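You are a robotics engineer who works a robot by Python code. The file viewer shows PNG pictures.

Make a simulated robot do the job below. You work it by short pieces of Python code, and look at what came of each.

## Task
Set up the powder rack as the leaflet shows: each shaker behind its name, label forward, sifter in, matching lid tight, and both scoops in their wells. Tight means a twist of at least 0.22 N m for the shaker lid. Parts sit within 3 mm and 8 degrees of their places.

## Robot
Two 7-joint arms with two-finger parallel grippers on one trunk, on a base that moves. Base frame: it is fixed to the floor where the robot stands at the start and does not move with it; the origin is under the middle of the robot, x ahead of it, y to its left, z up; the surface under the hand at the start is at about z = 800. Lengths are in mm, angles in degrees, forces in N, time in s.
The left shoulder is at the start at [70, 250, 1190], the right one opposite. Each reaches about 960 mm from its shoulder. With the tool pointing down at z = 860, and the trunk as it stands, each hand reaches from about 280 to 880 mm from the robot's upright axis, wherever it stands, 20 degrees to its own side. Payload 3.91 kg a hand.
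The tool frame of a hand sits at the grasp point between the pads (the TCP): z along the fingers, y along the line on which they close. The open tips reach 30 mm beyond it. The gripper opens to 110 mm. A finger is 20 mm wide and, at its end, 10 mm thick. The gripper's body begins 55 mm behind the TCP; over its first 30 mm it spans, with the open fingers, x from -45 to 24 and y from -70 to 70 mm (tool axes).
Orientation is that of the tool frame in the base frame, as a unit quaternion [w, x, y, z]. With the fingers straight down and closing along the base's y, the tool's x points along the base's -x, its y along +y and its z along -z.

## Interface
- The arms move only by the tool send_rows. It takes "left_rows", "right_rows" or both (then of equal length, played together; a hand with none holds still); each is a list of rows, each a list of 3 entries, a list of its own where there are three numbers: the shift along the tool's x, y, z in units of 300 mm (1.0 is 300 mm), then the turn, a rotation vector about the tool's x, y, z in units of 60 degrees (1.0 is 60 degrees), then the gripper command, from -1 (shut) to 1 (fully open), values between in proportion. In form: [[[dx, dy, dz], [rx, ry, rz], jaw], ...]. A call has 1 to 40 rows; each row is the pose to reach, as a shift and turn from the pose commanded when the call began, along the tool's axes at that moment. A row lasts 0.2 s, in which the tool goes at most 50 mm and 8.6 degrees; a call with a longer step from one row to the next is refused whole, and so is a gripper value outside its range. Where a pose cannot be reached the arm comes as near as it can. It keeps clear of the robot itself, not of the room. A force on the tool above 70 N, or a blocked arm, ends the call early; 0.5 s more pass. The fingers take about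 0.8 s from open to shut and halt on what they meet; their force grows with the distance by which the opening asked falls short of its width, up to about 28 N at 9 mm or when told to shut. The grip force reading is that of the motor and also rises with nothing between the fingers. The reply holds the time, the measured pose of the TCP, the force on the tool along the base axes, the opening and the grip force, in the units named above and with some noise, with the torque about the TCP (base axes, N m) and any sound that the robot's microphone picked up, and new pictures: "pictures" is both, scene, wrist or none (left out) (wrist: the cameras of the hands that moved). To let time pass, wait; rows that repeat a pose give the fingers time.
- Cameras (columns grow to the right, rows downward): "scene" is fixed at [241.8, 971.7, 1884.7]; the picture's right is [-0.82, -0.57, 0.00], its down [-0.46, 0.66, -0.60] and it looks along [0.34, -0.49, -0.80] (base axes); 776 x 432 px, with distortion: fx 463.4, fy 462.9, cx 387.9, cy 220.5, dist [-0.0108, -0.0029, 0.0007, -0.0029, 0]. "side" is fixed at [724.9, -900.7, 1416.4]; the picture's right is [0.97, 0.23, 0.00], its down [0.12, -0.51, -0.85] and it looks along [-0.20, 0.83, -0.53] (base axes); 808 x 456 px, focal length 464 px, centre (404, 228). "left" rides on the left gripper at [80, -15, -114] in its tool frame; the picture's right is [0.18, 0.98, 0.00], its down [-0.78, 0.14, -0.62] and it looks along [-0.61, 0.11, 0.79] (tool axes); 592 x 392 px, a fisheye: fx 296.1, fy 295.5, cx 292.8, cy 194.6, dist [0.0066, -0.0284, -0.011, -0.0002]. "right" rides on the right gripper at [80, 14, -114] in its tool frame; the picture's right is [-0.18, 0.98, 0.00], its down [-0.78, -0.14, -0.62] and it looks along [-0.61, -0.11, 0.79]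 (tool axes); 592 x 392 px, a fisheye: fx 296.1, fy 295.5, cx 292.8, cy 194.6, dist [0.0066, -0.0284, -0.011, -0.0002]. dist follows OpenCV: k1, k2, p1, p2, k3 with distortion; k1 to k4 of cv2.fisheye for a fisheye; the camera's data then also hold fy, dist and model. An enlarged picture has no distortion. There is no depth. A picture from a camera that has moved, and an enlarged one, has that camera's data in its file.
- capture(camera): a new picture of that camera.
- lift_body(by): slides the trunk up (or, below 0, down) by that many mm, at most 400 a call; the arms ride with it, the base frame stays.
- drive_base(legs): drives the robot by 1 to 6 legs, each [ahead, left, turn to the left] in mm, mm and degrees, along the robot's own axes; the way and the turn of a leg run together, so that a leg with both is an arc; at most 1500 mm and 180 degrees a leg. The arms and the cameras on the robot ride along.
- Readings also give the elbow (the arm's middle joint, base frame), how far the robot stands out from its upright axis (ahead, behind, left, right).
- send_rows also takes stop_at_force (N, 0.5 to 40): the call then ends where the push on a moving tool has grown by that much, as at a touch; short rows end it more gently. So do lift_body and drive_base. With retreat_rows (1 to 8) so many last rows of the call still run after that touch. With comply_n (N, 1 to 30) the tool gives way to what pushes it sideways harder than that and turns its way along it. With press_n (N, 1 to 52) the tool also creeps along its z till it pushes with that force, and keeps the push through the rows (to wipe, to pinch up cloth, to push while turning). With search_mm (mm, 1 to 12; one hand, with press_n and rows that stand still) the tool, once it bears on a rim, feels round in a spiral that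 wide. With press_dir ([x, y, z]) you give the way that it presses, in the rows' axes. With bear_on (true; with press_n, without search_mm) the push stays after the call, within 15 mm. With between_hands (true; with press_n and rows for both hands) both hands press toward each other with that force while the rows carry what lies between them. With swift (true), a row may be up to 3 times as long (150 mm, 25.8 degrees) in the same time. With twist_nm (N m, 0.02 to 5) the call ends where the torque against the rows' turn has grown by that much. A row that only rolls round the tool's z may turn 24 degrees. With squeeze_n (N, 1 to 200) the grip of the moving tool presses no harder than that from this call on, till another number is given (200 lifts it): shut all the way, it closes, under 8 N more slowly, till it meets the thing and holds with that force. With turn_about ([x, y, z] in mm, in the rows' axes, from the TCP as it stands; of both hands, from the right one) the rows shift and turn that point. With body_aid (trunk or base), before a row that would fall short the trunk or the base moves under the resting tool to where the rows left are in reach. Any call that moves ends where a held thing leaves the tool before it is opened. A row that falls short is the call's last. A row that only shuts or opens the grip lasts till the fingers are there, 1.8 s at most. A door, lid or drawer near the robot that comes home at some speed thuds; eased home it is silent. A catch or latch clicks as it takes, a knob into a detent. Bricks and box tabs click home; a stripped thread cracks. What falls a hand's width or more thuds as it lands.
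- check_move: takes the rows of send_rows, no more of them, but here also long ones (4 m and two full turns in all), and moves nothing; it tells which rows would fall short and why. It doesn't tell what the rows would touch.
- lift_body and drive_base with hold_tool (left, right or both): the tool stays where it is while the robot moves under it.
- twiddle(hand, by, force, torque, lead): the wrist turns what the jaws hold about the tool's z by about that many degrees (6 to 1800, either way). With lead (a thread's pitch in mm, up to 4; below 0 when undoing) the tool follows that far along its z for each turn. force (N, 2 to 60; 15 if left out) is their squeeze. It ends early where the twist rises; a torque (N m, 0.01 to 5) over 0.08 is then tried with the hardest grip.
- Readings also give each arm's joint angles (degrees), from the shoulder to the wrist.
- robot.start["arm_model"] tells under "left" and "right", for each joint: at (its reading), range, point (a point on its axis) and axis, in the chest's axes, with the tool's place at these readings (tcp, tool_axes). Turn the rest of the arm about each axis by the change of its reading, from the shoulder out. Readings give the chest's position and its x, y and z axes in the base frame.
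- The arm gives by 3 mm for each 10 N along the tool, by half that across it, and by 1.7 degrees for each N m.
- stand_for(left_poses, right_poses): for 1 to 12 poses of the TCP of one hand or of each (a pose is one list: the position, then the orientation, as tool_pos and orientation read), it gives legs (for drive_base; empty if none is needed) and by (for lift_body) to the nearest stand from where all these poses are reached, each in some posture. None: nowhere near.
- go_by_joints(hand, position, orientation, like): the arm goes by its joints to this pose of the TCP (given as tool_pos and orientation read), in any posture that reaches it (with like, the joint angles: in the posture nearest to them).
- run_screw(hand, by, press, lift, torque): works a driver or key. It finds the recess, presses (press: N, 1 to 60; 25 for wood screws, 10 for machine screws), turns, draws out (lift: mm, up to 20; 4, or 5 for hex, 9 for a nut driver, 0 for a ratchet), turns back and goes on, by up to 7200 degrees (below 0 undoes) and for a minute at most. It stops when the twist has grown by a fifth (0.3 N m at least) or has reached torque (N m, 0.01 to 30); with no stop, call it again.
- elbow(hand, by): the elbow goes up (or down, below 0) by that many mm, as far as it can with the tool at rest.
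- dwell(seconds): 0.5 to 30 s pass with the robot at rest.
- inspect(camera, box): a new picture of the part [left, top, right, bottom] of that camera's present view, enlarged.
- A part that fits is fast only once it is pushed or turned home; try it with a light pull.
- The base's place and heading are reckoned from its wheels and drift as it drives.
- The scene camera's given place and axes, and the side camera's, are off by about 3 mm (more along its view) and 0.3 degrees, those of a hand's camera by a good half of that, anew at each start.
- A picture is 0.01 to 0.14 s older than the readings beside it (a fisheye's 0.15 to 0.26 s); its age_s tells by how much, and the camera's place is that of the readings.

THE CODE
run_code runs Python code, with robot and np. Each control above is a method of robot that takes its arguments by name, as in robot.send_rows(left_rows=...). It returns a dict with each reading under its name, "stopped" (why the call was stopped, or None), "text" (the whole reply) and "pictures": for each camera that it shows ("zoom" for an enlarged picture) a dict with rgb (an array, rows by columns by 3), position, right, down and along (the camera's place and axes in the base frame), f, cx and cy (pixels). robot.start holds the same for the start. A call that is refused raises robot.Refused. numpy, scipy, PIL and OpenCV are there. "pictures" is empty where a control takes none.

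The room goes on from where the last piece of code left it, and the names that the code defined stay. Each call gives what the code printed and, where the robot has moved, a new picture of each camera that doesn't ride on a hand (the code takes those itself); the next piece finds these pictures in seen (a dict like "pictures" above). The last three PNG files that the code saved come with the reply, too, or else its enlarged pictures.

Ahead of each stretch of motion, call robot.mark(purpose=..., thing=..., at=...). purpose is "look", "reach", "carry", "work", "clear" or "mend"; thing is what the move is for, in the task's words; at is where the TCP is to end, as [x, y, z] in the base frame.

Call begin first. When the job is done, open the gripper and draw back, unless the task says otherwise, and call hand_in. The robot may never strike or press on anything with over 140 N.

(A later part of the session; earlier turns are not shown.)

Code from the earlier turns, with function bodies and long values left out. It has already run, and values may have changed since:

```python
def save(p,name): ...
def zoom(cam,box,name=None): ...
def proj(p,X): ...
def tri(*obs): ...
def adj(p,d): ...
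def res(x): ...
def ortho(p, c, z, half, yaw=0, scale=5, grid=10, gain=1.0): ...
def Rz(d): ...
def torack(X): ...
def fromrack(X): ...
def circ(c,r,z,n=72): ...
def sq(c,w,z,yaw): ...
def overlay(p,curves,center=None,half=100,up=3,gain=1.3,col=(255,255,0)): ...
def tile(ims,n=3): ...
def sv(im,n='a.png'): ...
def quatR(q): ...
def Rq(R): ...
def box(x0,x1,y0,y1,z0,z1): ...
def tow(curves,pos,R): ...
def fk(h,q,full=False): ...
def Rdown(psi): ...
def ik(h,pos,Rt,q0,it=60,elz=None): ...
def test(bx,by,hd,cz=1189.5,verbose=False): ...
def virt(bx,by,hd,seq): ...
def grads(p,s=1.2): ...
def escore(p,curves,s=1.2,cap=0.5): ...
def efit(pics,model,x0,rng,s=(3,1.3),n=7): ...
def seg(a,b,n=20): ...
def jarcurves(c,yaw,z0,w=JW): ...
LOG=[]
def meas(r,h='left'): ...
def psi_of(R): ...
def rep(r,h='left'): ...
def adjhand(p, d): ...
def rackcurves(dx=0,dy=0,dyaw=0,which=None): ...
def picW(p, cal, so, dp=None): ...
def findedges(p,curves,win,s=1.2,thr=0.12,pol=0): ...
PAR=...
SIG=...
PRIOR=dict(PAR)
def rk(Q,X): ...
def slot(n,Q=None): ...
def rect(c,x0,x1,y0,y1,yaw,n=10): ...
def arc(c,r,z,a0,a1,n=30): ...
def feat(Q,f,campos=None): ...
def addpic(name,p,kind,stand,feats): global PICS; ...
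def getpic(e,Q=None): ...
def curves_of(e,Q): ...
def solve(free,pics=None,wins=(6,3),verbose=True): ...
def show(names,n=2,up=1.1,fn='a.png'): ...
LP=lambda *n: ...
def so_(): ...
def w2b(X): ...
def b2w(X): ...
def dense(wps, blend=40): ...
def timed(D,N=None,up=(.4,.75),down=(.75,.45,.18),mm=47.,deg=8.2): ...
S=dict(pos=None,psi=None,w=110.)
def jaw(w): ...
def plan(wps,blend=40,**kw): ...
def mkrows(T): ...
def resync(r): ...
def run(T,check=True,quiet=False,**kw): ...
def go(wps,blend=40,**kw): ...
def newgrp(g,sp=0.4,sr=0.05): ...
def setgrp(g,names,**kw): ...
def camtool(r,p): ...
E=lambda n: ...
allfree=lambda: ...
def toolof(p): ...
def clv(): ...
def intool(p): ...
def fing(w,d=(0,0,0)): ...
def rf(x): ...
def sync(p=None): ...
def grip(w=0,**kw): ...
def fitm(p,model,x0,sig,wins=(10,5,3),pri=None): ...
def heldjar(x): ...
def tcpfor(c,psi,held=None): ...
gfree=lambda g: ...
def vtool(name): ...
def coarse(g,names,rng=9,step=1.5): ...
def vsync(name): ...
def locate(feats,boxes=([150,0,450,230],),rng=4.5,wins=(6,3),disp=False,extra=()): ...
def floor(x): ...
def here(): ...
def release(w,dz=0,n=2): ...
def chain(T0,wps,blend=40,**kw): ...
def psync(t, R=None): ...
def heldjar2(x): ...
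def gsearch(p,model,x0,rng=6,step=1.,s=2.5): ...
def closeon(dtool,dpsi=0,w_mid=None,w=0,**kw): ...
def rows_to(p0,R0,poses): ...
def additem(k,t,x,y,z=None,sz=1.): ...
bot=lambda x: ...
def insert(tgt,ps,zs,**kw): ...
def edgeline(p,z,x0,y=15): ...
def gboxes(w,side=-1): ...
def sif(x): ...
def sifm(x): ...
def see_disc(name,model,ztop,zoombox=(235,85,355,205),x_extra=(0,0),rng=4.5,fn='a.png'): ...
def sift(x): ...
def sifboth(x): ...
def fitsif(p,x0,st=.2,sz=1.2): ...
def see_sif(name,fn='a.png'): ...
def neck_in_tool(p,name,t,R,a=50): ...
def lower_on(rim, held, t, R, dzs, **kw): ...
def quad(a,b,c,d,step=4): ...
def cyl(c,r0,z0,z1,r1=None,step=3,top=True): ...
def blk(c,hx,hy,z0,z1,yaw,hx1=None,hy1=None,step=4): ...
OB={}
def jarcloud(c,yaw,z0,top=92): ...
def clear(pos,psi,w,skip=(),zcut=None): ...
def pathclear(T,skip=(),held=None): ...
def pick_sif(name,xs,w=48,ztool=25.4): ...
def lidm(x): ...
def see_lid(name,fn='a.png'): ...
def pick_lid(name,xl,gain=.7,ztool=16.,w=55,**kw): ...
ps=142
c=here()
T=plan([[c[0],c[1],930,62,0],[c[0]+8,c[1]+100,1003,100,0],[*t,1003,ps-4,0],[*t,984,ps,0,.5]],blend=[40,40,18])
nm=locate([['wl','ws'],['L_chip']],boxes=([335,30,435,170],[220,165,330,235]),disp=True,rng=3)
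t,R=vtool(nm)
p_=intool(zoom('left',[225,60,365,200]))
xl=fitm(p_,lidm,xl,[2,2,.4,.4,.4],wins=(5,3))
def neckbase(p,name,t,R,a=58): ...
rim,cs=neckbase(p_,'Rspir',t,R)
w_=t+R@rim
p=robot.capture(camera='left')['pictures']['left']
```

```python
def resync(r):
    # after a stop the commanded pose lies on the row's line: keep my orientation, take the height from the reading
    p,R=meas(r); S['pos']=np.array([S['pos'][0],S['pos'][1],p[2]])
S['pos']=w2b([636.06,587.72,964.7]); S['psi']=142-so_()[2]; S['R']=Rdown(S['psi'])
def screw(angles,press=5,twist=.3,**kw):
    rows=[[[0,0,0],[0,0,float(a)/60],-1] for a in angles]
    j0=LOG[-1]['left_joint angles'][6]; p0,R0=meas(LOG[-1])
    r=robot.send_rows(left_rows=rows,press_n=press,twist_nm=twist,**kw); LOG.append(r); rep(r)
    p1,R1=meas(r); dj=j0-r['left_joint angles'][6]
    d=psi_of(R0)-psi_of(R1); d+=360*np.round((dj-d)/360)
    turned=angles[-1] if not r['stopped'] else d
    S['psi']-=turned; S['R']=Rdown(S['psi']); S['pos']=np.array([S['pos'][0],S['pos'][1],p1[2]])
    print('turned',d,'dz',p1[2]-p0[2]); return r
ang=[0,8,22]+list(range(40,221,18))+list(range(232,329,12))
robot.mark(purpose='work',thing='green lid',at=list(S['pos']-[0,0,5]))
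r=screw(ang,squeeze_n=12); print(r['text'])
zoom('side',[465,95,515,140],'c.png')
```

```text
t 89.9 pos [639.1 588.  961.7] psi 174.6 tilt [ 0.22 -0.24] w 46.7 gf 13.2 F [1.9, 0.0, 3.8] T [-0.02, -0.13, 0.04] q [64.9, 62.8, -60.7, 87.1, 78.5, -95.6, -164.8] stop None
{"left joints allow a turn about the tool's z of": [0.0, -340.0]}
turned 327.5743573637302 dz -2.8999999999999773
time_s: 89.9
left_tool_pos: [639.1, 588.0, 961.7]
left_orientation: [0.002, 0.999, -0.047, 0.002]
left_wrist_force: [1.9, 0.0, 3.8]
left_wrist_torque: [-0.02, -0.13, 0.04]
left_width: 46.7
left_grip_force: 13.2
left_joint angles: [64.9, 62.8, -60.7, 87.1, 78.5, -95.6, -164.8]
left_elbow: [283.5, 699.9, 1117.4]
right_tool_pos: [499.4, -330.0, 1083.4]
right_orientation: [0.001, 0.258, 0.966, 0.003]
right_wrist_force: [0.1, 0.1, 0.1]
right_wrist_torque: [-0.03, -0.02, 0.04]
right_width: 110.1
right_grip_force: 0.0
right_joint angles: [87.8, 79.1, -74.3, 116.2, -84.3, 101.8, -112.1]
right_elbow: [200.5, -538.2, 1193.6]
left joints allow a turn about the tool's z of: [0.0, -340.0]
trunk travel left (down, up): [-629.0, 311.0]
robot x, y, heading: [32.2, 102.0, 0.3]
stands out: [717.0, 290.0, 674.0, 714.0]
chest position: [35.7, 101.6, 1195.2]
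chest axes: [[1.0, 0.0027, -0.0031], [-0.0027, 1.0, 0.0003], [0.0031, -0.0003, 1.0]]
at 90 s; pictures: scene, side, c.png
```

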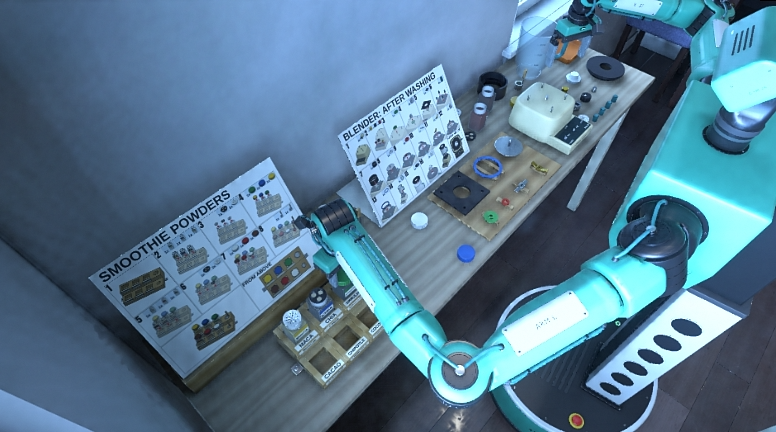

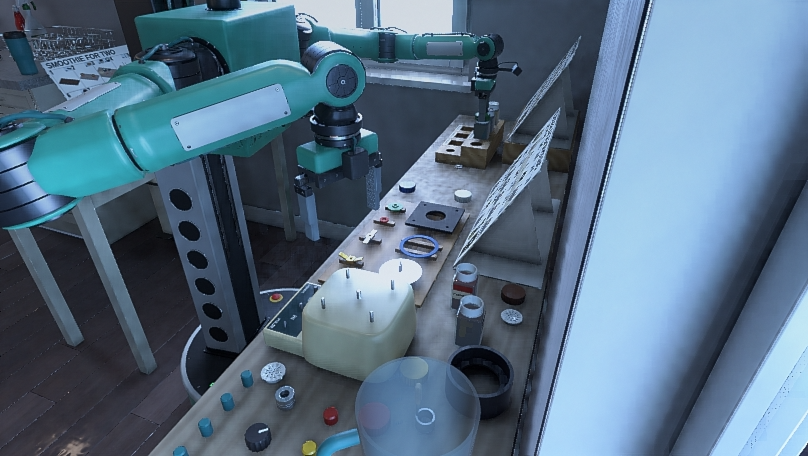

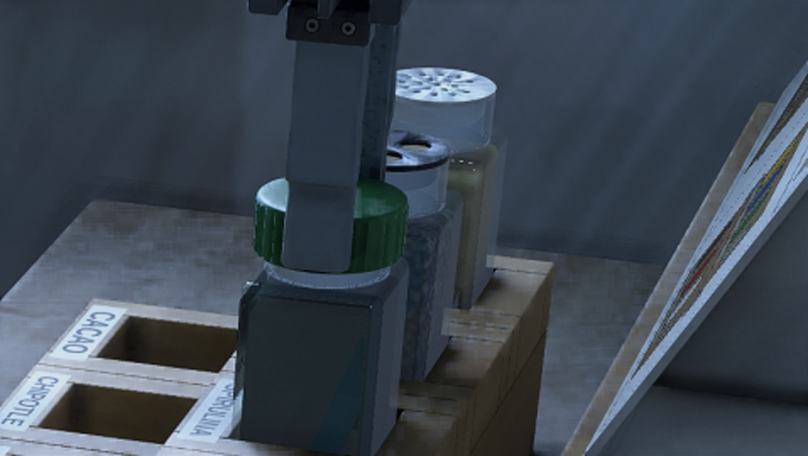

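```python
def windback(a,w=56,dz=0.,dxy=(0,0)):
    j=jaw(w); n=int(np.ceil((a-24)/23.5)); angs=np.r_[10,np.linspace(10,a-6,n+1)[1:],a]
    sh=list(map(float,S['R'].T@np.array([dxy[0],dxy[1],dz])/300))
    rows=[[sh,[0,0,0],j]]+[[sh,[0,0,-float(x)/60],j] for x in angs]+[[sh,[0,0,-a/60],-1]]
    r=robot.send_rows(left_rows=rows); LOG.append(r); rep(r)
    S['psi']+=a; S['R']=Rdown(S['psi']); S['pos']=S['pos']+[dxy[0],dxy[1],dz]; return r
r=windback(324,dz=1.0)
p_=intool(zoom('left',[225,60,365,200])); x2=fitm(p_,lidm,gsearch(p_,lidm,xl,2,.5),[2,2,.8,.4,.4],wins=(5,3))
sv(overlay(p_,lidm(x2),up=1.2,gain=1.8,col=(255,0,0)),'b.png')
```

```text
t 94.6 pos [639.6 586.9 961.5] psi 138.1 tilt [-0.15 -0.07] w 46.6 gf 10.6 F [0.6, 0.1, 2.2] T [0.0, -0.03, 0.04] q [52.8, 57.7, -41.4, 87.1, 69.8, -104.0, 156.5] stop None
{"left joints allow a turn about the tool's z of": [330.0, -20.0]}
fit [ 1.25 -0.1  13.96  0.13  0.2 ] med 0.47 ok 0.95
at 95 s; pictures: scene, side, b.png
```

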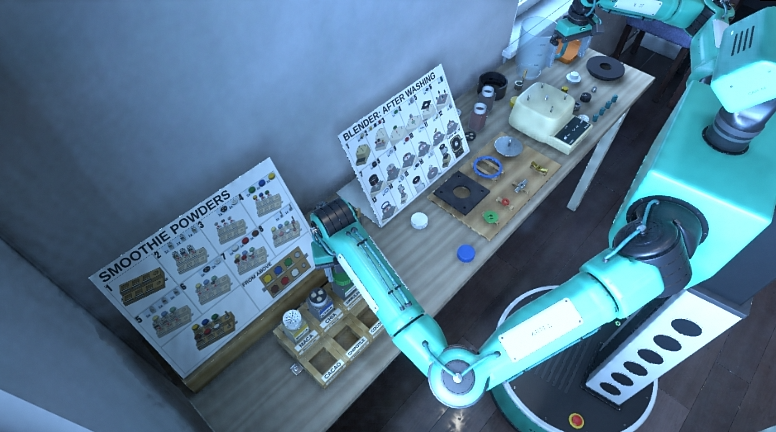

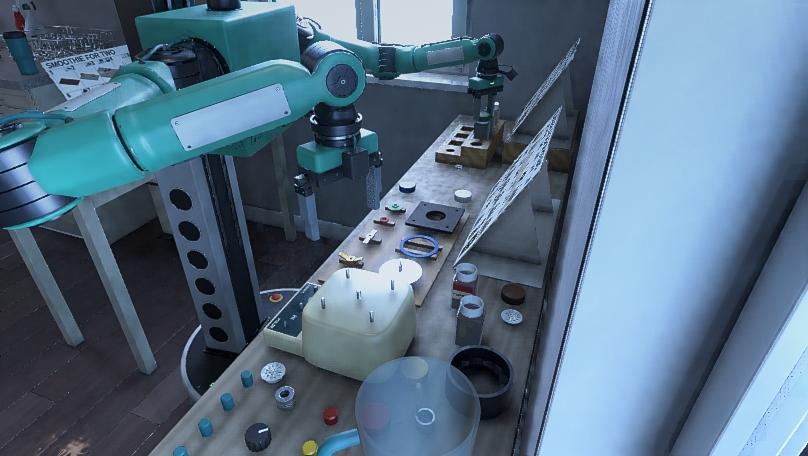

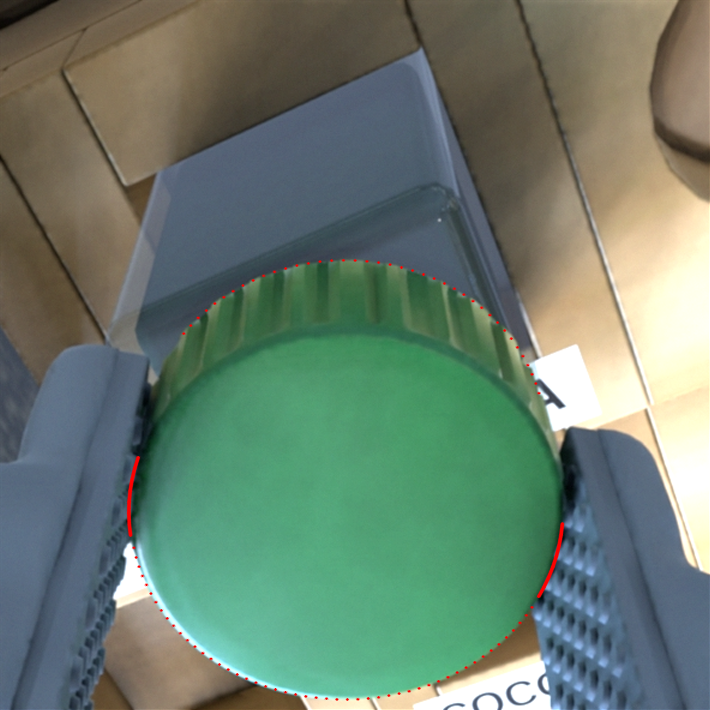

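```python
ang=[5]+list(range(15,322,12))
r=screw(ang)
zoom('side',[465,95,515,140],'c.png')
```

```text
t 100.5 pos [638.2 588.9 958.4] psi -177.0 tilt [ 0.46 -0.1 ] w 46.6 gf 11.0 F [2.1, 1.6, 4.6] T [0.05, 0.02, 0.05] q [61.7, 62.1, -56.3, 87.3, 76.6, -96.9, -156.6] stop None
{"left joints allow a turn about the tool's z of": [10.0, -330.0]}
turned 315.0772821599753 dz -3.1000000000000227
at 100 s; pictures: scene, side, c.png
```

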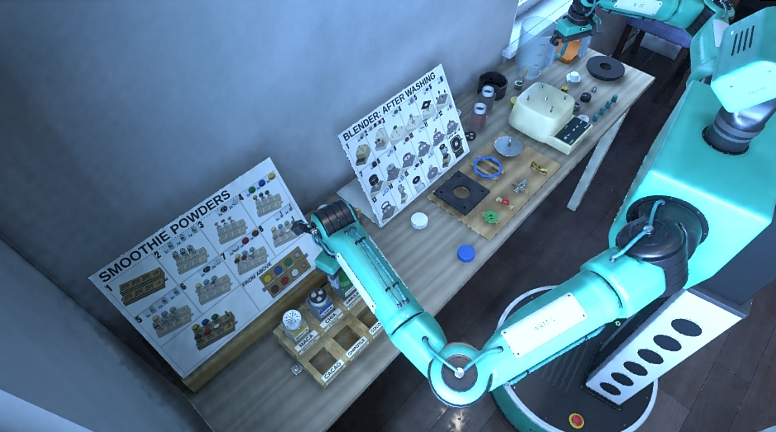

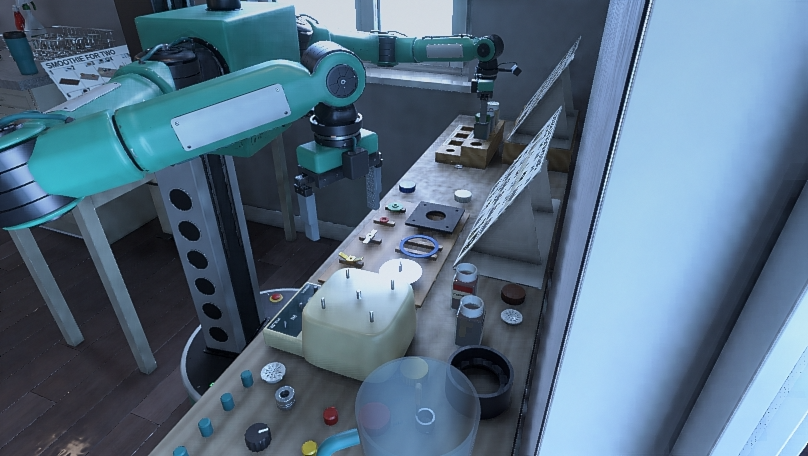

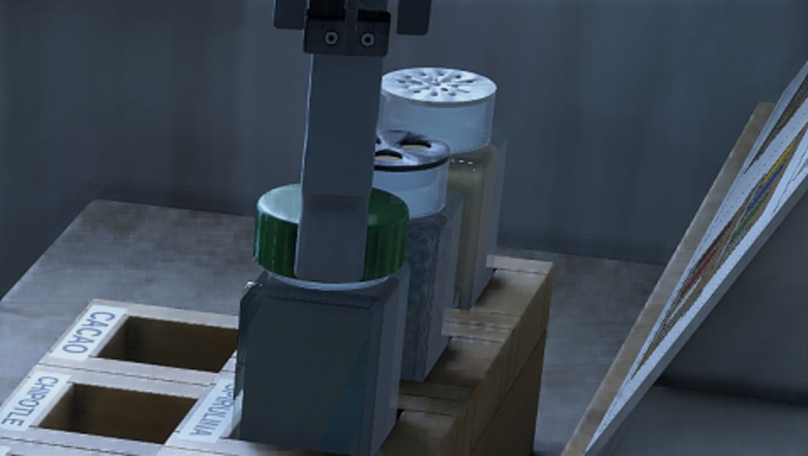

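```python
r=windback(220,dz=1.5)
r=screw([5]+list(range(15,226,10)))
zoom('side',[465,95,515,140],'c.png')
```

```text
t 104.6 pos [638.  588.6 958.1] psi 43.3 tilt [-0.17 -0.19] w 47.1 gf 10.5 F [-0.5, -0.7, 0.1] T [0.08, 0.02, -0.05] q [52.7, 58.1, -41.7, 87.2, 70.1, -103.5, 61.8] stop None
{"left joints allow a turn about the tool's z of": [230.0, -110.0]}
t 107.8 pos [638.2 589.7 958.3] psi -51.2 tilt [-0.16  0.2 ] w 47.1 gf 10.6 F [0.5, 1.4, 0.0] T [0.05, 0.03, 0.01] q [56.2, 59.9, -47.8, 87.1, 72.6, -101.0, -32.0] stop stopped in row 11 (left hand): the torque grew by the amount asked; the commanded pose is now the measured one
{"left joints allow a turn about the tool's z of": [140.0, -210.0], 'stopped in row 11 (left hand)': 'the torque grew by the amount asked; the commanded pose is now the measured one'}
turned 94.5088694570292 dz 0.1999999999999318
at 108 s; pictures: scene, side, c.png
```

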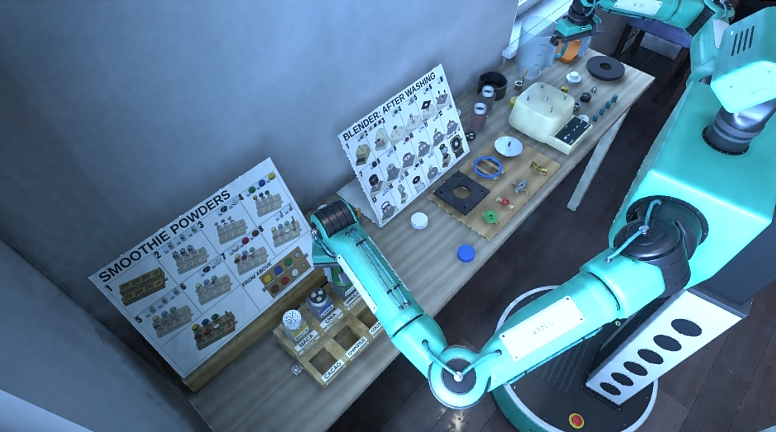

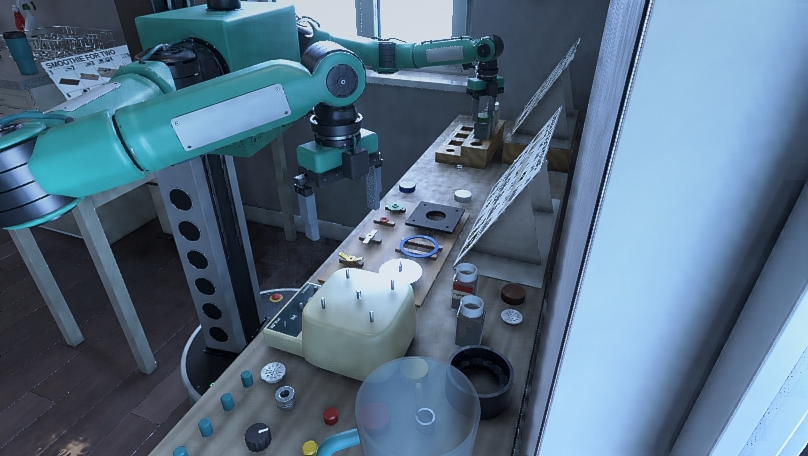

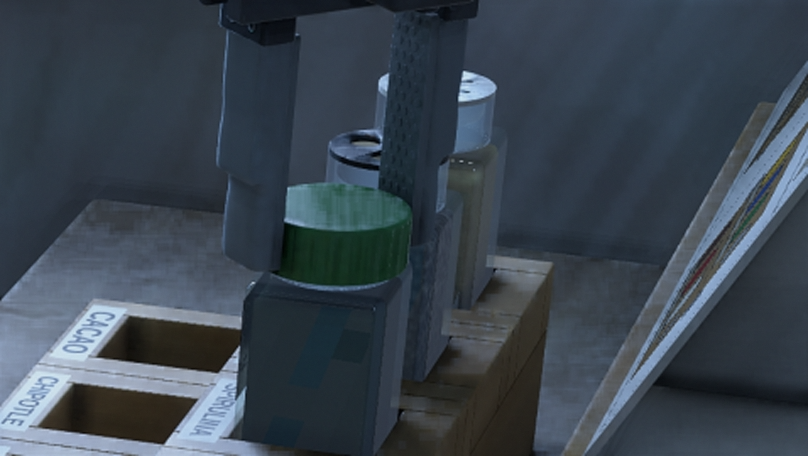

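```python
print([k for k in LOG[-1] if 'sound' in k or 'hear' in k], 'crack' in LOG[-1]['text'])
def fullsync(nm):
    t,R=vtool(nm); ps=psi_of(R)-so_()[2]; ps+=360*np.round((S['psi']-ps)/360)
    S.update(pos=w2b(t),R=Rz(-so_()[2])@R,psi=ps)
nm=locate(['L_spir','L_chia','P_coco','L_coco','ws'],boxes=([120,0,400,220],),disp=True)
fullsync(nm); S['w']=0
OB['Rspir']=np.vstack([jarcloud(slot('spir'),-8,847),cyl(slot('spir'),24,925,944)])
c=here(); ps=S['psi']+so_()[2]; m=np.array([PAR['bluex'],PAR['bluey']])+[-1,1]
robot.mark(purpose='clear',thing='green lid',at=list(w2b(c+[0,0,40])))
T=chain(release(58,0,2),[[c[0],c[1],1000,ps+8,60],[c[0]-70,c[1]-120,990,0,62],[*m,930,36,62],[*m,837,45,60,.7]],blend=[20,60,40])
pathclear(T[4:],skip=['blue']); print(len(T))
robot.mark(purpose='reach',thing='blue lid',at=list(w2b([*m,834])))
r=run(T)
xl=see_lid('blue','b.png')
zoom('scene',[280,255,370,345],'c.png')
```

```text
[] False
coarse [ 0.87 -1.5  -1.5 ]
{'ng15_0': -1.09, 'ng15_1': -0.78, 'ng15_2': 0.04, 'ng15_3': -0.05, 'ng15_4': 0.02, 'ng15_5': 0.0}
{'g15_0': (0.25, 0.92)}
['g15_0'] tool [636.75 587.22 957.91] psi -51.29 tilt [-0.17  0.26]
clearance [('Rspir', (21.4, 3, [604.0, 532.0, 995.0, -23.0]))]
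19
t 112.1 pos [455.3 291.9 837.9] psi 45.4 tilt [0.11 0.04] w 60.2 gf 0.1 F [0.4, -0.4, -0.6] T [0.01, 0.0, -0.03] q [47.7, 47.5, -69.9, 124.7, 60.0, -94.8, 116.1] stop None
{"left joints allow a turn about the tool's z of": [300.0, -70.0]}
world [455.09 290.7  837.9 ] cmd [454.03 289.69 837.  ]
expect [ 1.24 -1.29 18.02]
fit [ 2.7  -1.71 18.64 -0.04  0.03] med 0.42 ok 0.99
at 112 s; pictures: scene, side, a.png, b.png, c.png
```

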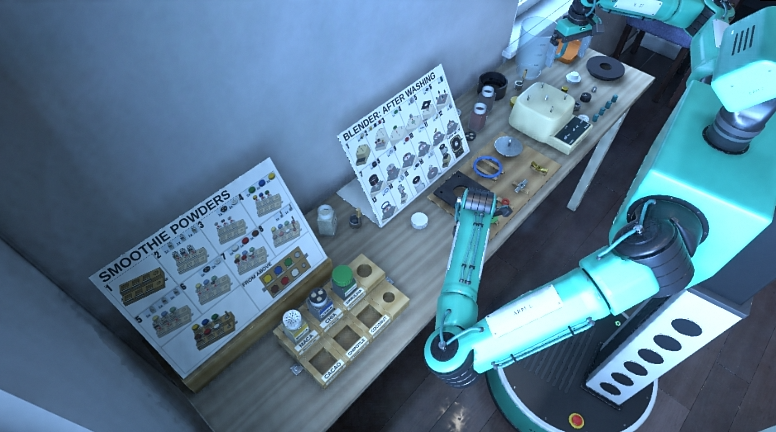

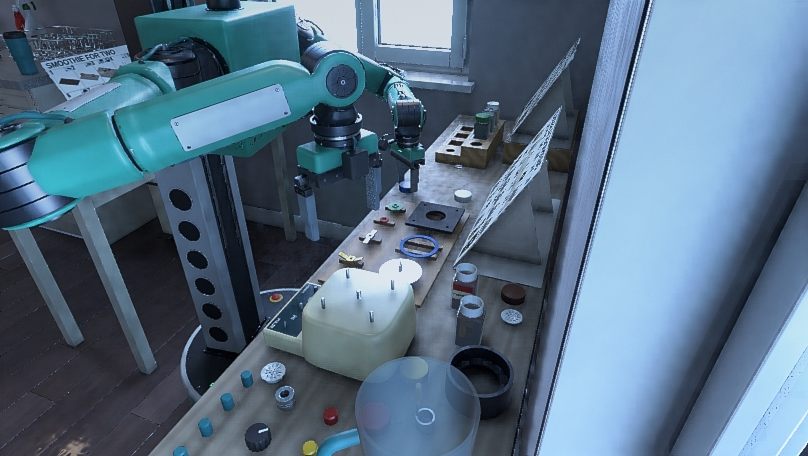

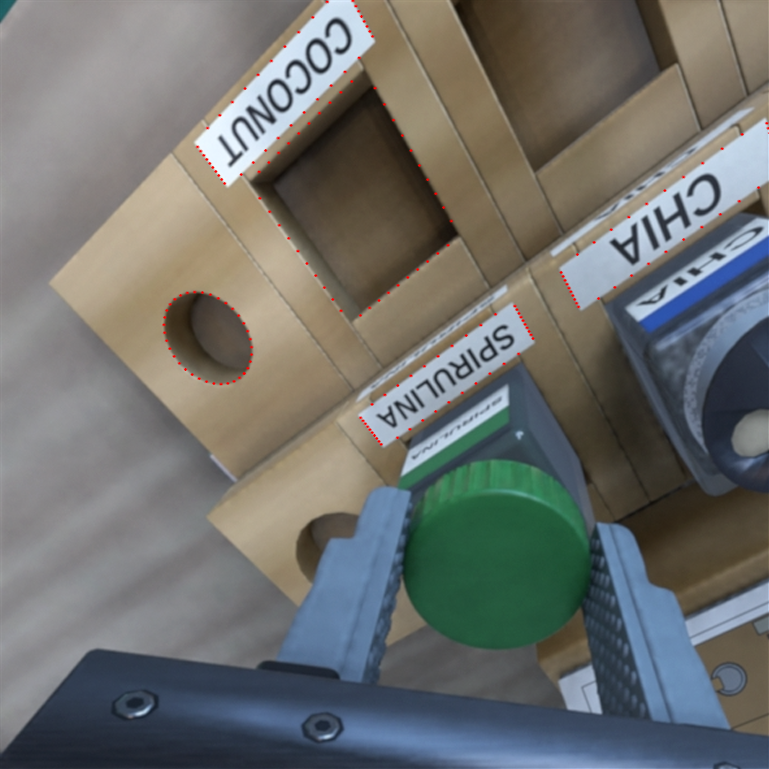

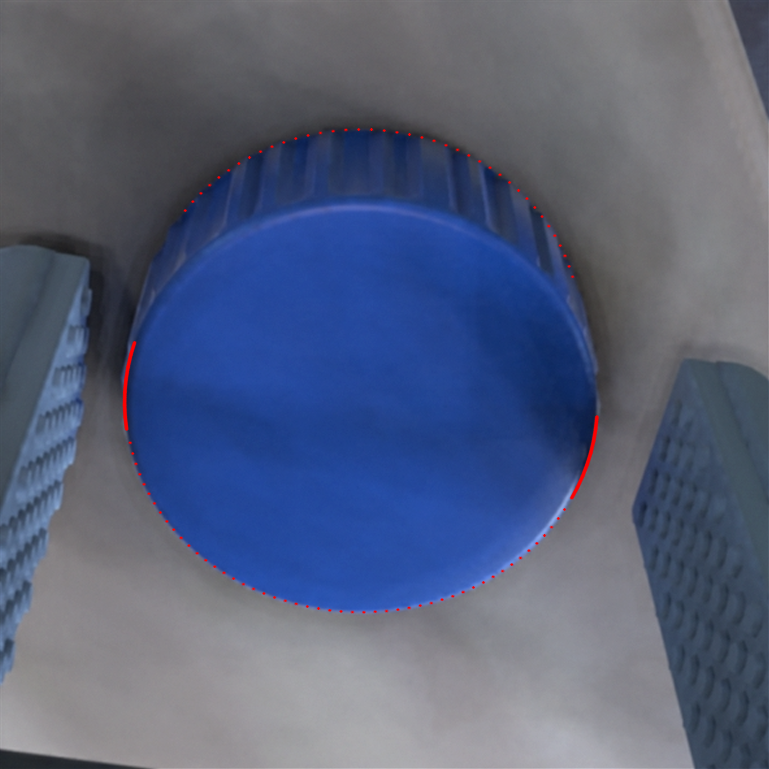

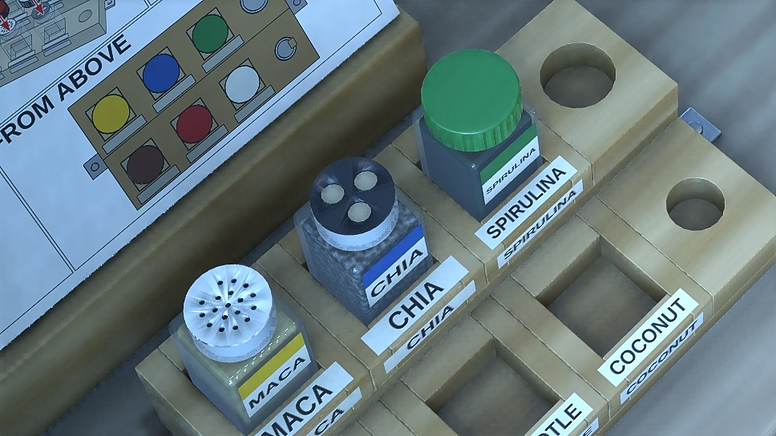

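```python
xl=pick_lid('blue',xl,gain=.85)
HELD=np.array([xl[0],xl[1],0]); ps=150
c=here(); t=np.array(tcpfor([PAR['Rchiax'],PAR['Rchiay']],ps))+[3,-1]
T=plan([[c[0],c[1],920,58,0],[c[0]+80,c[1]+170,1005,100,0],[*t,1005,ps-4,0],[*t,985,ps,0,.5]],blend=[50,60,18]); pathclear(T[1:],held=(47,24,34))
robot.mark(purpose='carry',thing='blue lid',at=list(w2b([*t,962])))
run(T)
p=robot.capture(camera='left')['pictures']['left']; save(p,'c.png')
```

```text
psync [1.7  2.12 0.32]
t 113.4 pos [456.  287.9 835.5] psi 45.3 tilt [ 0.24 -0.27] w 47.0 gf 8.5 F [-0.6, -0.5, 0.6] T [0.02, 0.02, -0.03] q [47.4, 47.0, -70.1, 124.5, 59.4, -94.4, 116.2] stop None
{"left joints allow a turn about the tool's z of": [300.0, -70.0]}
world [455.79 286.7  835.5 ] cmd [455.32 288.98 834.68]
fit [-0.1  -0.02 14.91 -0.12  0.04] med 0.35 ok 0.96
clearance [('Rchia', (10.0, 'held', [652.0, 661.0, 985.0, 150.0])), ('Rspir', (19.1, 3, [652.0, 661.0, 985.0, 150.0])), ('Rmaca', (27.0, 0, [652.0, 661.0, 985.0, 150.0]))]
t 117.1 pos [650.2 660.8 981.5] psi 150.3 tilt [-0.14 -0.08] w 47.0 gf 11.2 F [-0.3, -0.4, -0.5] T [-0.02, -0.02, 0.01] q [60.1, 61.1, -46.9, 77.1, 72.4, -102.1, 158.9] stop None
{"left joints allow a turn about the tool's z of": [330.0, -10.0]}
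world [649.91 659.64 981.5 ] cmd [651.7  660.84 985.  ]
at 117 s; pictures: scene, side, b.png, c.png
```

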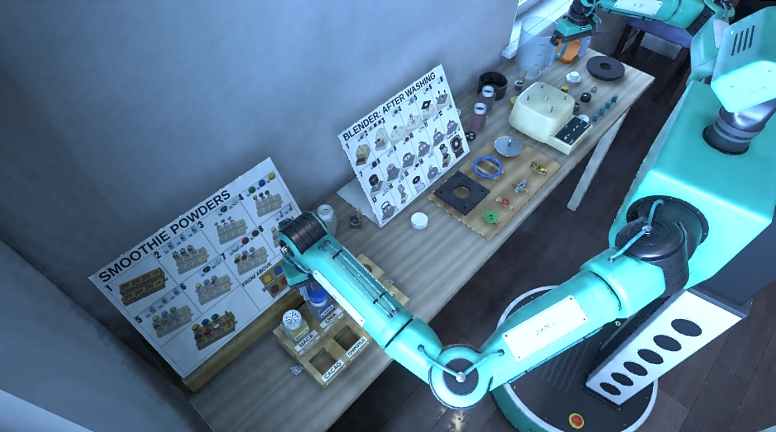

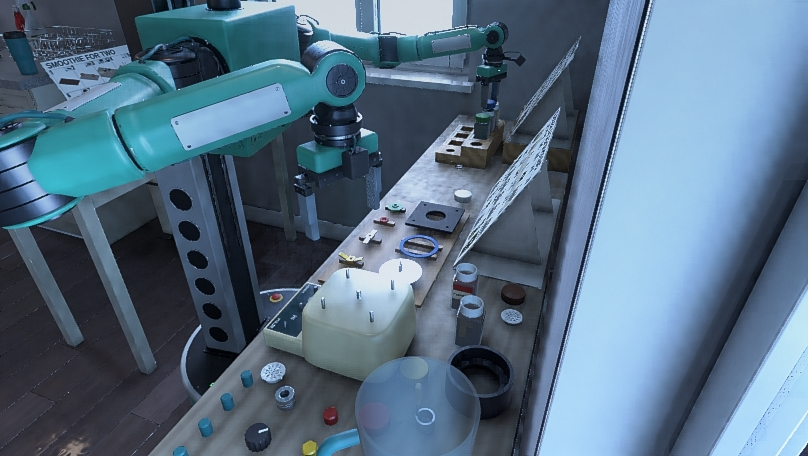

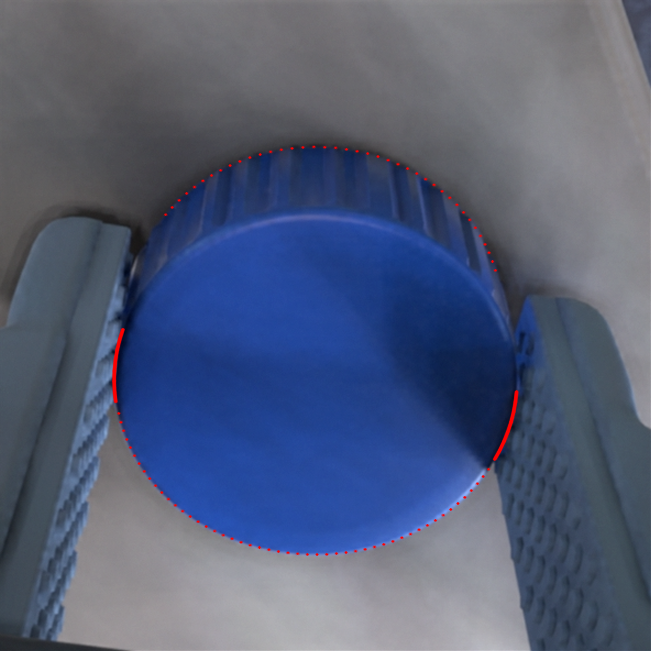

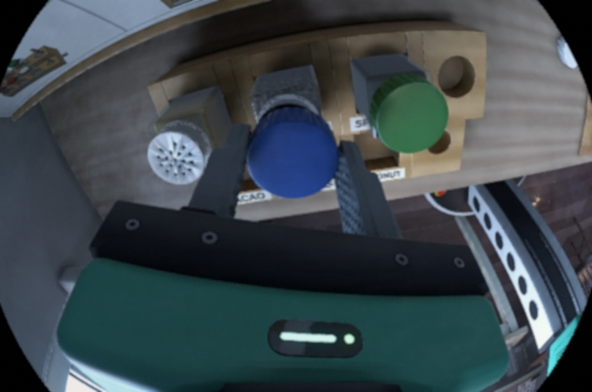

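```python
for k,v in dict(ex0=0.,ex1=83.5,ex2=167.,ey0=0.,ey1=290.5).items(): PAR[k]=PRIOR[k]=v; SIG[k]=1
_feat0=feat
def feat(Q,f,campos=None):
    if f=='EHr': return [rk(Q,seg([Q['ex1']+4,Q['ey0'],Q['zH']],[Q['ex2']-4,Q['ey0'],Q['zH']],16))]
    if f=='EHl': return [rk(Q,seg([Q['ex1']+4,Q['ey1'],Q['zH']],[Q['ex2']-4,Q['ey1'],Q['zH']],16))]
    if f=='ELr': return [rk(Q,seg([Q['ex0']+4,Q['ey0'],Q['zL']],[Q['ex1']-15,Q['ey0'],Q['zL']],16))]
    if f=='ELl': return [rk(Q,seg([Q['ex0']+4,Q['ey1'],Q['zL']],[Q['ex1']-15,Q['ey1'],Q['zL']],16))]
    if f=='EHb': return [rk(Q,seg([Q['ex2'],4,Q['zH']],[Q['ex2'],286,Q['zH']],50))]
    if f=='ELf': return [rk(Q,seg([Q['ex0'],4,Q['zL']],[Q['ex0'],286,Q['zL']],50))]
    return _feat0(Q,f,campos)
for n_,fs in dict(m1=['EHr','ELr','ELf'],m2=['EHl','ELl','ELf'],s3=['EHr','ELr','EHb'],s4=['EHb'],g14_0=['EHr','ELr']).items(): E(n_)['feats']=E(n_)['feats']+fs
solve(['ex0','ex2','ey0','ey1'],['m1','m2','s3','s4','g14_0'],wins=(4,2))
nm=locate([['wl','EHr','ELr'],['EHl','EHb']],boxes=([380,10,510,190],[120,10,380,170]),disp=True,rng=3)
t,R=vtool(nm)
p_=intool(zoom('left',[225,60,365,200]))
xl=fitm(p_,lidm,xl,[2,2,.4,.4,.4],wins=(5,3))
rim,cs=neckbase(p_,'Rchia',t,R)
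sv(overlay(p_,lidm(xl)+cs,up=1.2,gain=1.8,col=(255,0,0)),'b.png')
```

```text
{'ex0': -0.16, 'ex2': 167.11, 'ey0': 0.3, 'ey1': 291.03}
{'m1': (0.25, 0.9), 'm2': (0.25, 0.97), 's3': (0.25, 0.97), 's4': (0.25, 0.91), 'g14_0': (0.26, 0.96)}
coarse [0.53 0.   0.  ]
{'ng16_0': -0.75, 'ng16_1': 0.1, 'ng16_2': 0.18, 'ng16_3': 0.01, 'ng16_4': 0.01, 'ng16_5': -0.01}
{'g16_0': (0.25, 0.99), 'g16_1': (0.48, 0.48)}
['g16_0', 'g16_1'] tool [646.99 660.34 983.91] psi 150.21 tilt [-0.06 -0.13]
fit [-0.01 -0.07 14.82 -0.07  0.16] med 0.48 ok 0.96
fit [ 0.45 -2.61 45.11] med 0.22 ok 1.00
map rim [ 0.64 -2.27 45.11]
at 117 s; pictures: a.png, b.png
```

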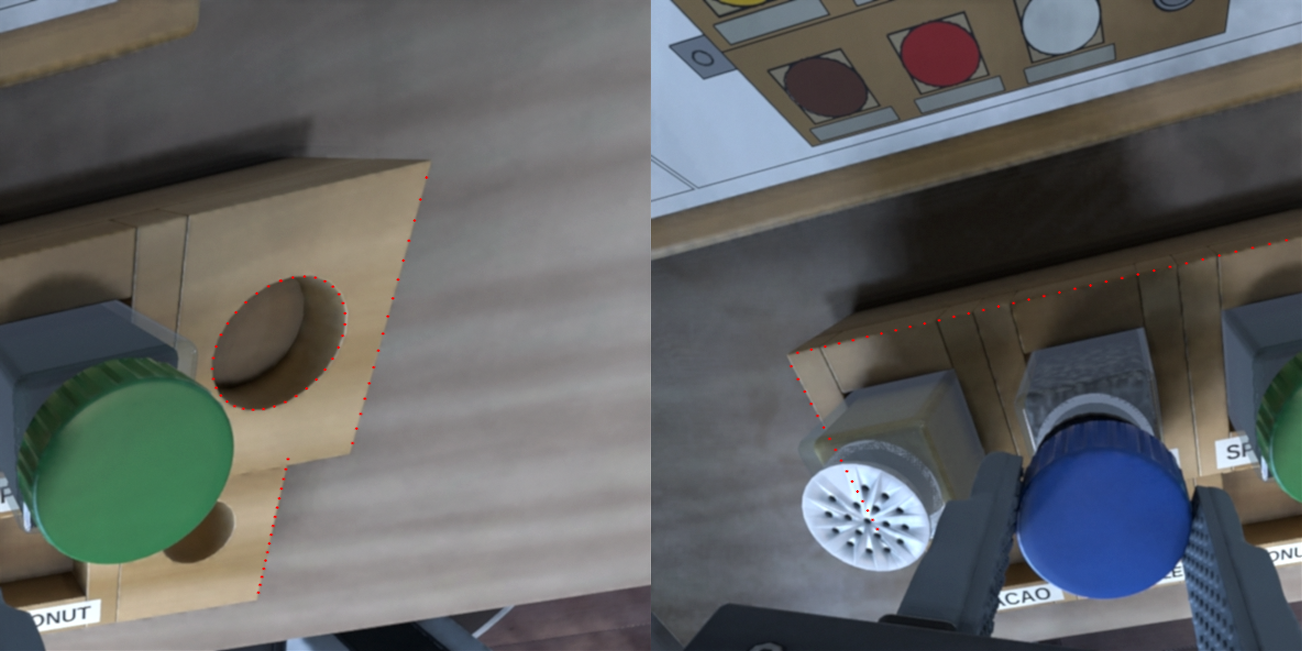

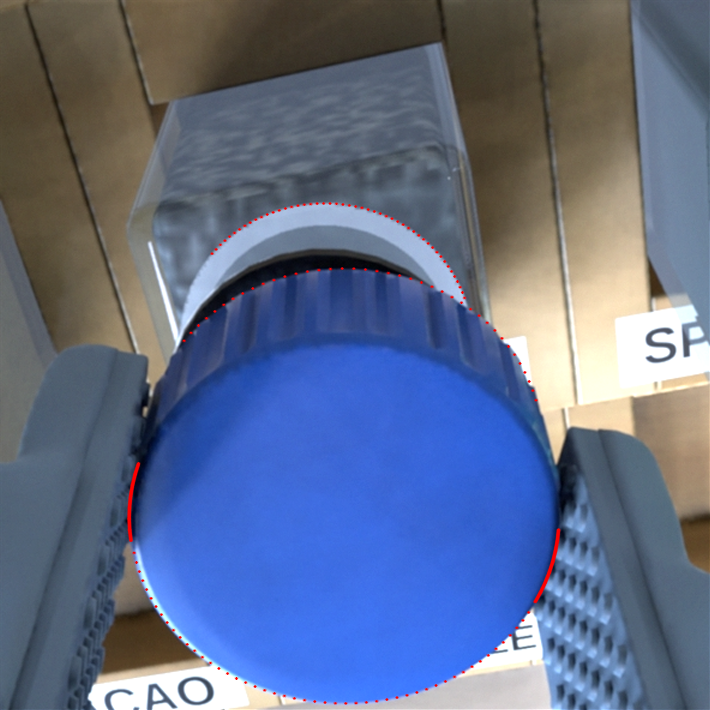

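```python
def lower_on(rim,held,t,R,dzs,gain=1.,**kw):
    d=R@rim-R@np.array([held[0],held[1],held[2]+8]); print('shift',d[:2]); assert np.hypot(*d[:2])<7
    c=here(); return insert(c[:2]+gain*d[:2],S['psi']+so_()[2],dzs,**kw)
psync(t,R)
r=lower_on(rim,xl,t,R,[982,980,979],gain=.85)
nm=locate([['wl','EHr','ELr'],['EHb']],boxes=([380,10,510,190],[120,10,380,170]),rng=3)
t,R=vtool(nm); p_=intool(zoom('left',[225,60,365,200]))
rim,cs=neckbase(p_,'Rchia',t,R,a=45)
sv(overlay(p_,lidm(xl)+cs,up=1.2,gain=1.8,col=(255,0,0)),'b.png')
assert np.hypot(*(rim[:2]-xl[:2]))<1.3
psync(t,R)
r=lower_on(rim,xl,t,R,[976,973,970,967,964.5,962.5],gain=.8,stop_at_force=5)
zoom('side',[465,85,515,130],'c.png')
```

```text
psync [-4.71 -0.49 -1.09]
rot err [-0.13  0.06  0.21]
shift [1.64 1.93]
t 117.9 pos [651.9 663.7 979.6] psi 150.2 tilt [ 0. -0.] w 47.0 gf 10.4 F [0.2, 0.3, 0.7] T [-0.03, -0.02, 0.01] q [60.0, 60.8, -47.0, 76.3, 72.2, -101.7, 158.2] stop None
{"left joints allow a turn about the tool's z of": [330.0, -10.0]}
world [651.61 662.54 979.6 ] cmd [648.39 661.98 979.  ]
coarse [0.5 0.  0. ]
{'ng17_0': -0.23, 'ng17_1': -0.47, 'ng17_2': -0.08, 'ng17_3': -0.0, 'ng17_4': -0.0, 'ng17_5': -0.02}
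{'g17_0': (0.24, 0.99), 'g17_1': (0.36, 0.38)}
['g17_0', 'g17_1'] tool [649.39 662.97 979.86] psi 150.19 tilt [-0.02 -0.19]
fit [-0.9   0.47 41.07] med 0.22 ok 1.00
map rim [-0.19  1.18 41.07]
psync [1.01 0.98 0.86]
rot err [-0.19  0.03  0.19]
shift [-1.04 -0.09]
t 119.4 pos [651.4 662.6 965.1] psi 150.2 tilt [0.03 0.11] w 47.0 gf 10.7 F [0.2, 0.1, 4.0] T [0.02, 0.05, 0.01] q [59.9, 61.3, -49.3, 76.2, 73.0, -99.4, 158.4] stop None
{"left joints allow a turn about the tool's z of": [330.0, -10.0]}
world [651.11 661.44 965.1 ] cmd [648.56 662.89 962.5 ]
at 119 s; pictures: scene, side, b.png, c.png
```

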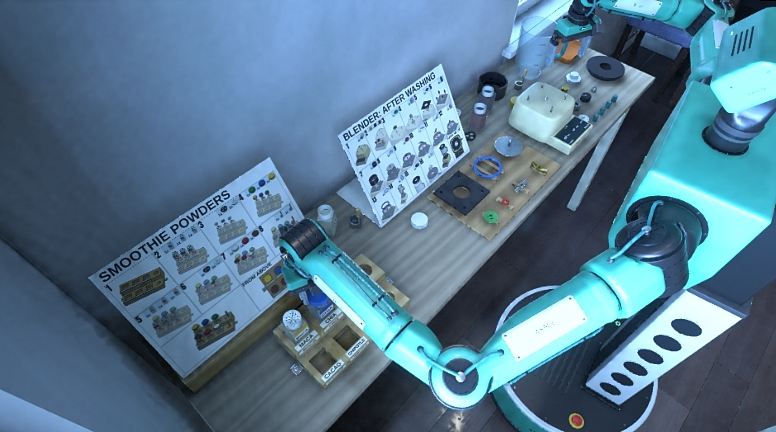

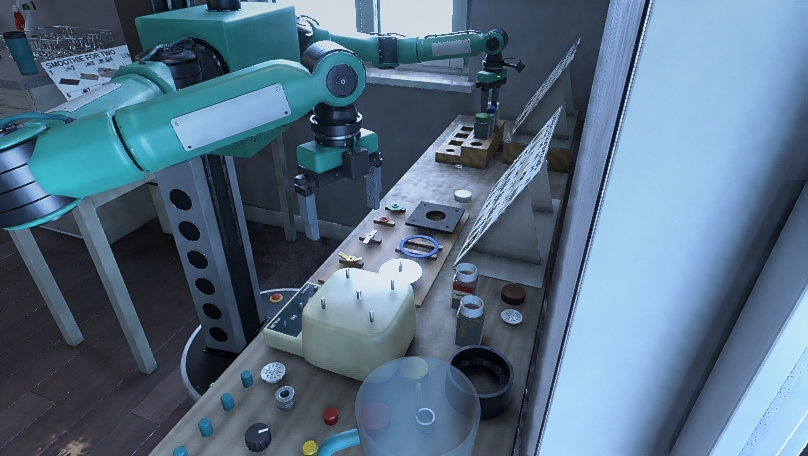

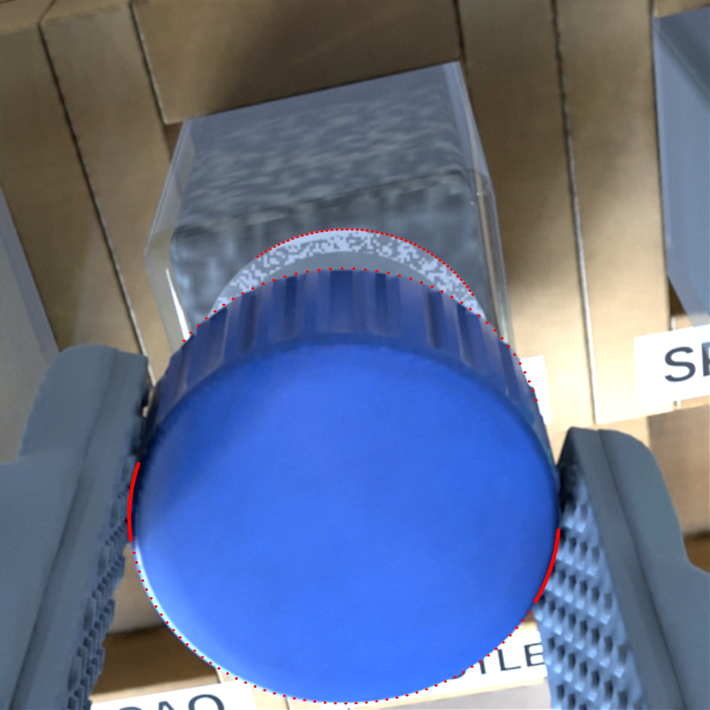

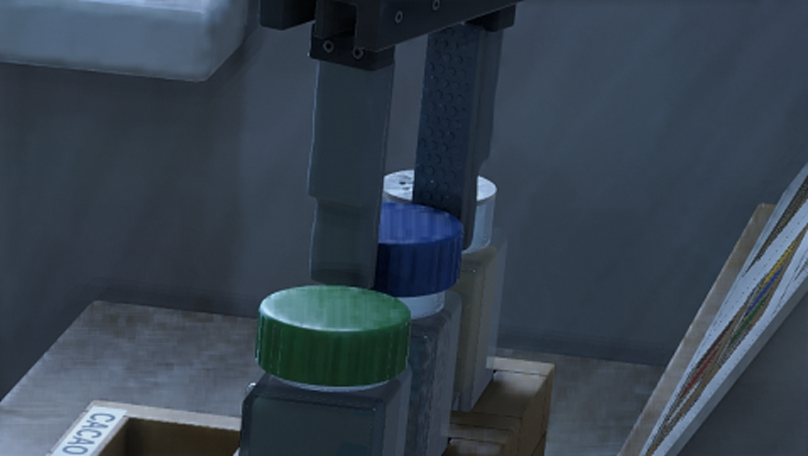

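```python
def stroke(total,fast=None,step=22,slow=9):
    fast=total if fast is None else fast
    a=[8.]
    while a[-1]<fast-step-8: a.append(a[-1]+step)
    if fast>=total: return a+[(a[-1]+2*total)/3,total] if total-a[-1]>step*.6 else a+[total]
    a.append(a[-1]+14)
    while a[-1]<total-slow: a.append(a[-1]+slow)
    return a+[total]
def tighten(thing,z_start):
    robot.mark(purpose='work',thing=thing,at=list(S['pos']-[0,0,5]))
    j7=LOG[-1]['left_joint angles'][6]; a1=min(330,j7+164); tot=0
    r=screw(stroke(a1)); tot+=a1
    if r['stopped']: print('early stop'); return r
    a2=230; windback(a2,dz=1.5); r=screw(stroke(a2)); tot+=a2
    if r['stopped']: print('early stop'); return r
    a3=790-tot; windback(a3,dz=1.5); ps0=S['psi']; r=screw(stroke(a3,690-tot))
    print('total',tot+ps0-S['psi'],'sunk',z_start-r['left_tool_pos'][2]); return r
r=tighten('blue lid',LOG[-1]['left_tool_pos'][2])
zoom('side',[465,85,515,130],'c.png')
p=robot.capture(camera='left')['pictures']['left']; save(p,'b.png')
```

```text
t 123.3 pos [651.5 662.9 960.9] psi -172.1 tilt [0. 0.] w 47.0 gf 11.0 F [0.6, 2.5, 3.5] T [0.07, 0.07, 0.05] q [64.8, 63.1, -58.0, 76.2, 76.8, -96.0, -163.0] stop None
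{"left joints allow a turn about the tool's z of": [10.0, -340.0]}
turned 322.29357871470893 dz -4.2000000000000455
t 127.0 pos [651.3 663.2 960.9] psi 57.9 tilt [ 0.06 -0.1 ] w 47.0 gf 10.6 F [-2.0, 1.5, 0.1] T [0.13, 0.05, 0.0] q [56.1, 59.8, -43.4, 76.1, 70.0, -101.1, 65.2] stop None
{"left joints allow a turn about the tool's z of": [240.0, -110.0]}
t 130.0 pos [650.8 663.2 959.3] psi -172.1 tilt [-0.24  0.21] w 47.0 gf 10.4 F [-2.5, 1.3, 3.8] T [0.26, 0.08, -0.01] q [61.8, 62.3, -54.0, 76.3, 74.9, -97.0, -163.4] stop None
{"left joints allow a turn about the tool's z of": [10.0, -340.0]}
turned 229.98714581889047 dz -1.6000000000000227
t 133.8 pos [650.9 663.4 958.5] psi 65.7 tilt [-0.16  0.03] w 46.7 gf 10.5 F [-0.6, 0.4, 0.2] T [0.03, -0.01, 0.0] q [52.2, 57.4, -35.7, 76.2, 65.5, -104.5, 71.7] stop None
{"left joints allow a turn about the tool's z of": [240.0, -100.0]}
t 137.4 pos [649.9 665.3 956. ] psi -115.2 tilt [-0.25 -0.03] w 46.5 gf 10.8 F [-0.2, -0.9, 0.1] T [-0.02, 0.01, 0.0] q [58.4, 61.1, -47.8, 76.2, 72.2, -99.6, -107.2] stop stopped in row 13 (left hand): the torque grew by the amount asked; the commanded pose is now the measured one
{"left joints allow a turn about the tool's z of": [60.0, -290.0], 'stopped in row 13 (left hand)': 'the torque grew by the amount asked; the commanded pose is now the measured one'}
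turned 180.82619211342984 dz -2.5
total 733.2261921134299 sunk 9.100000000000023
at 137 s; pictures: scene, side, c.png, b.png
```

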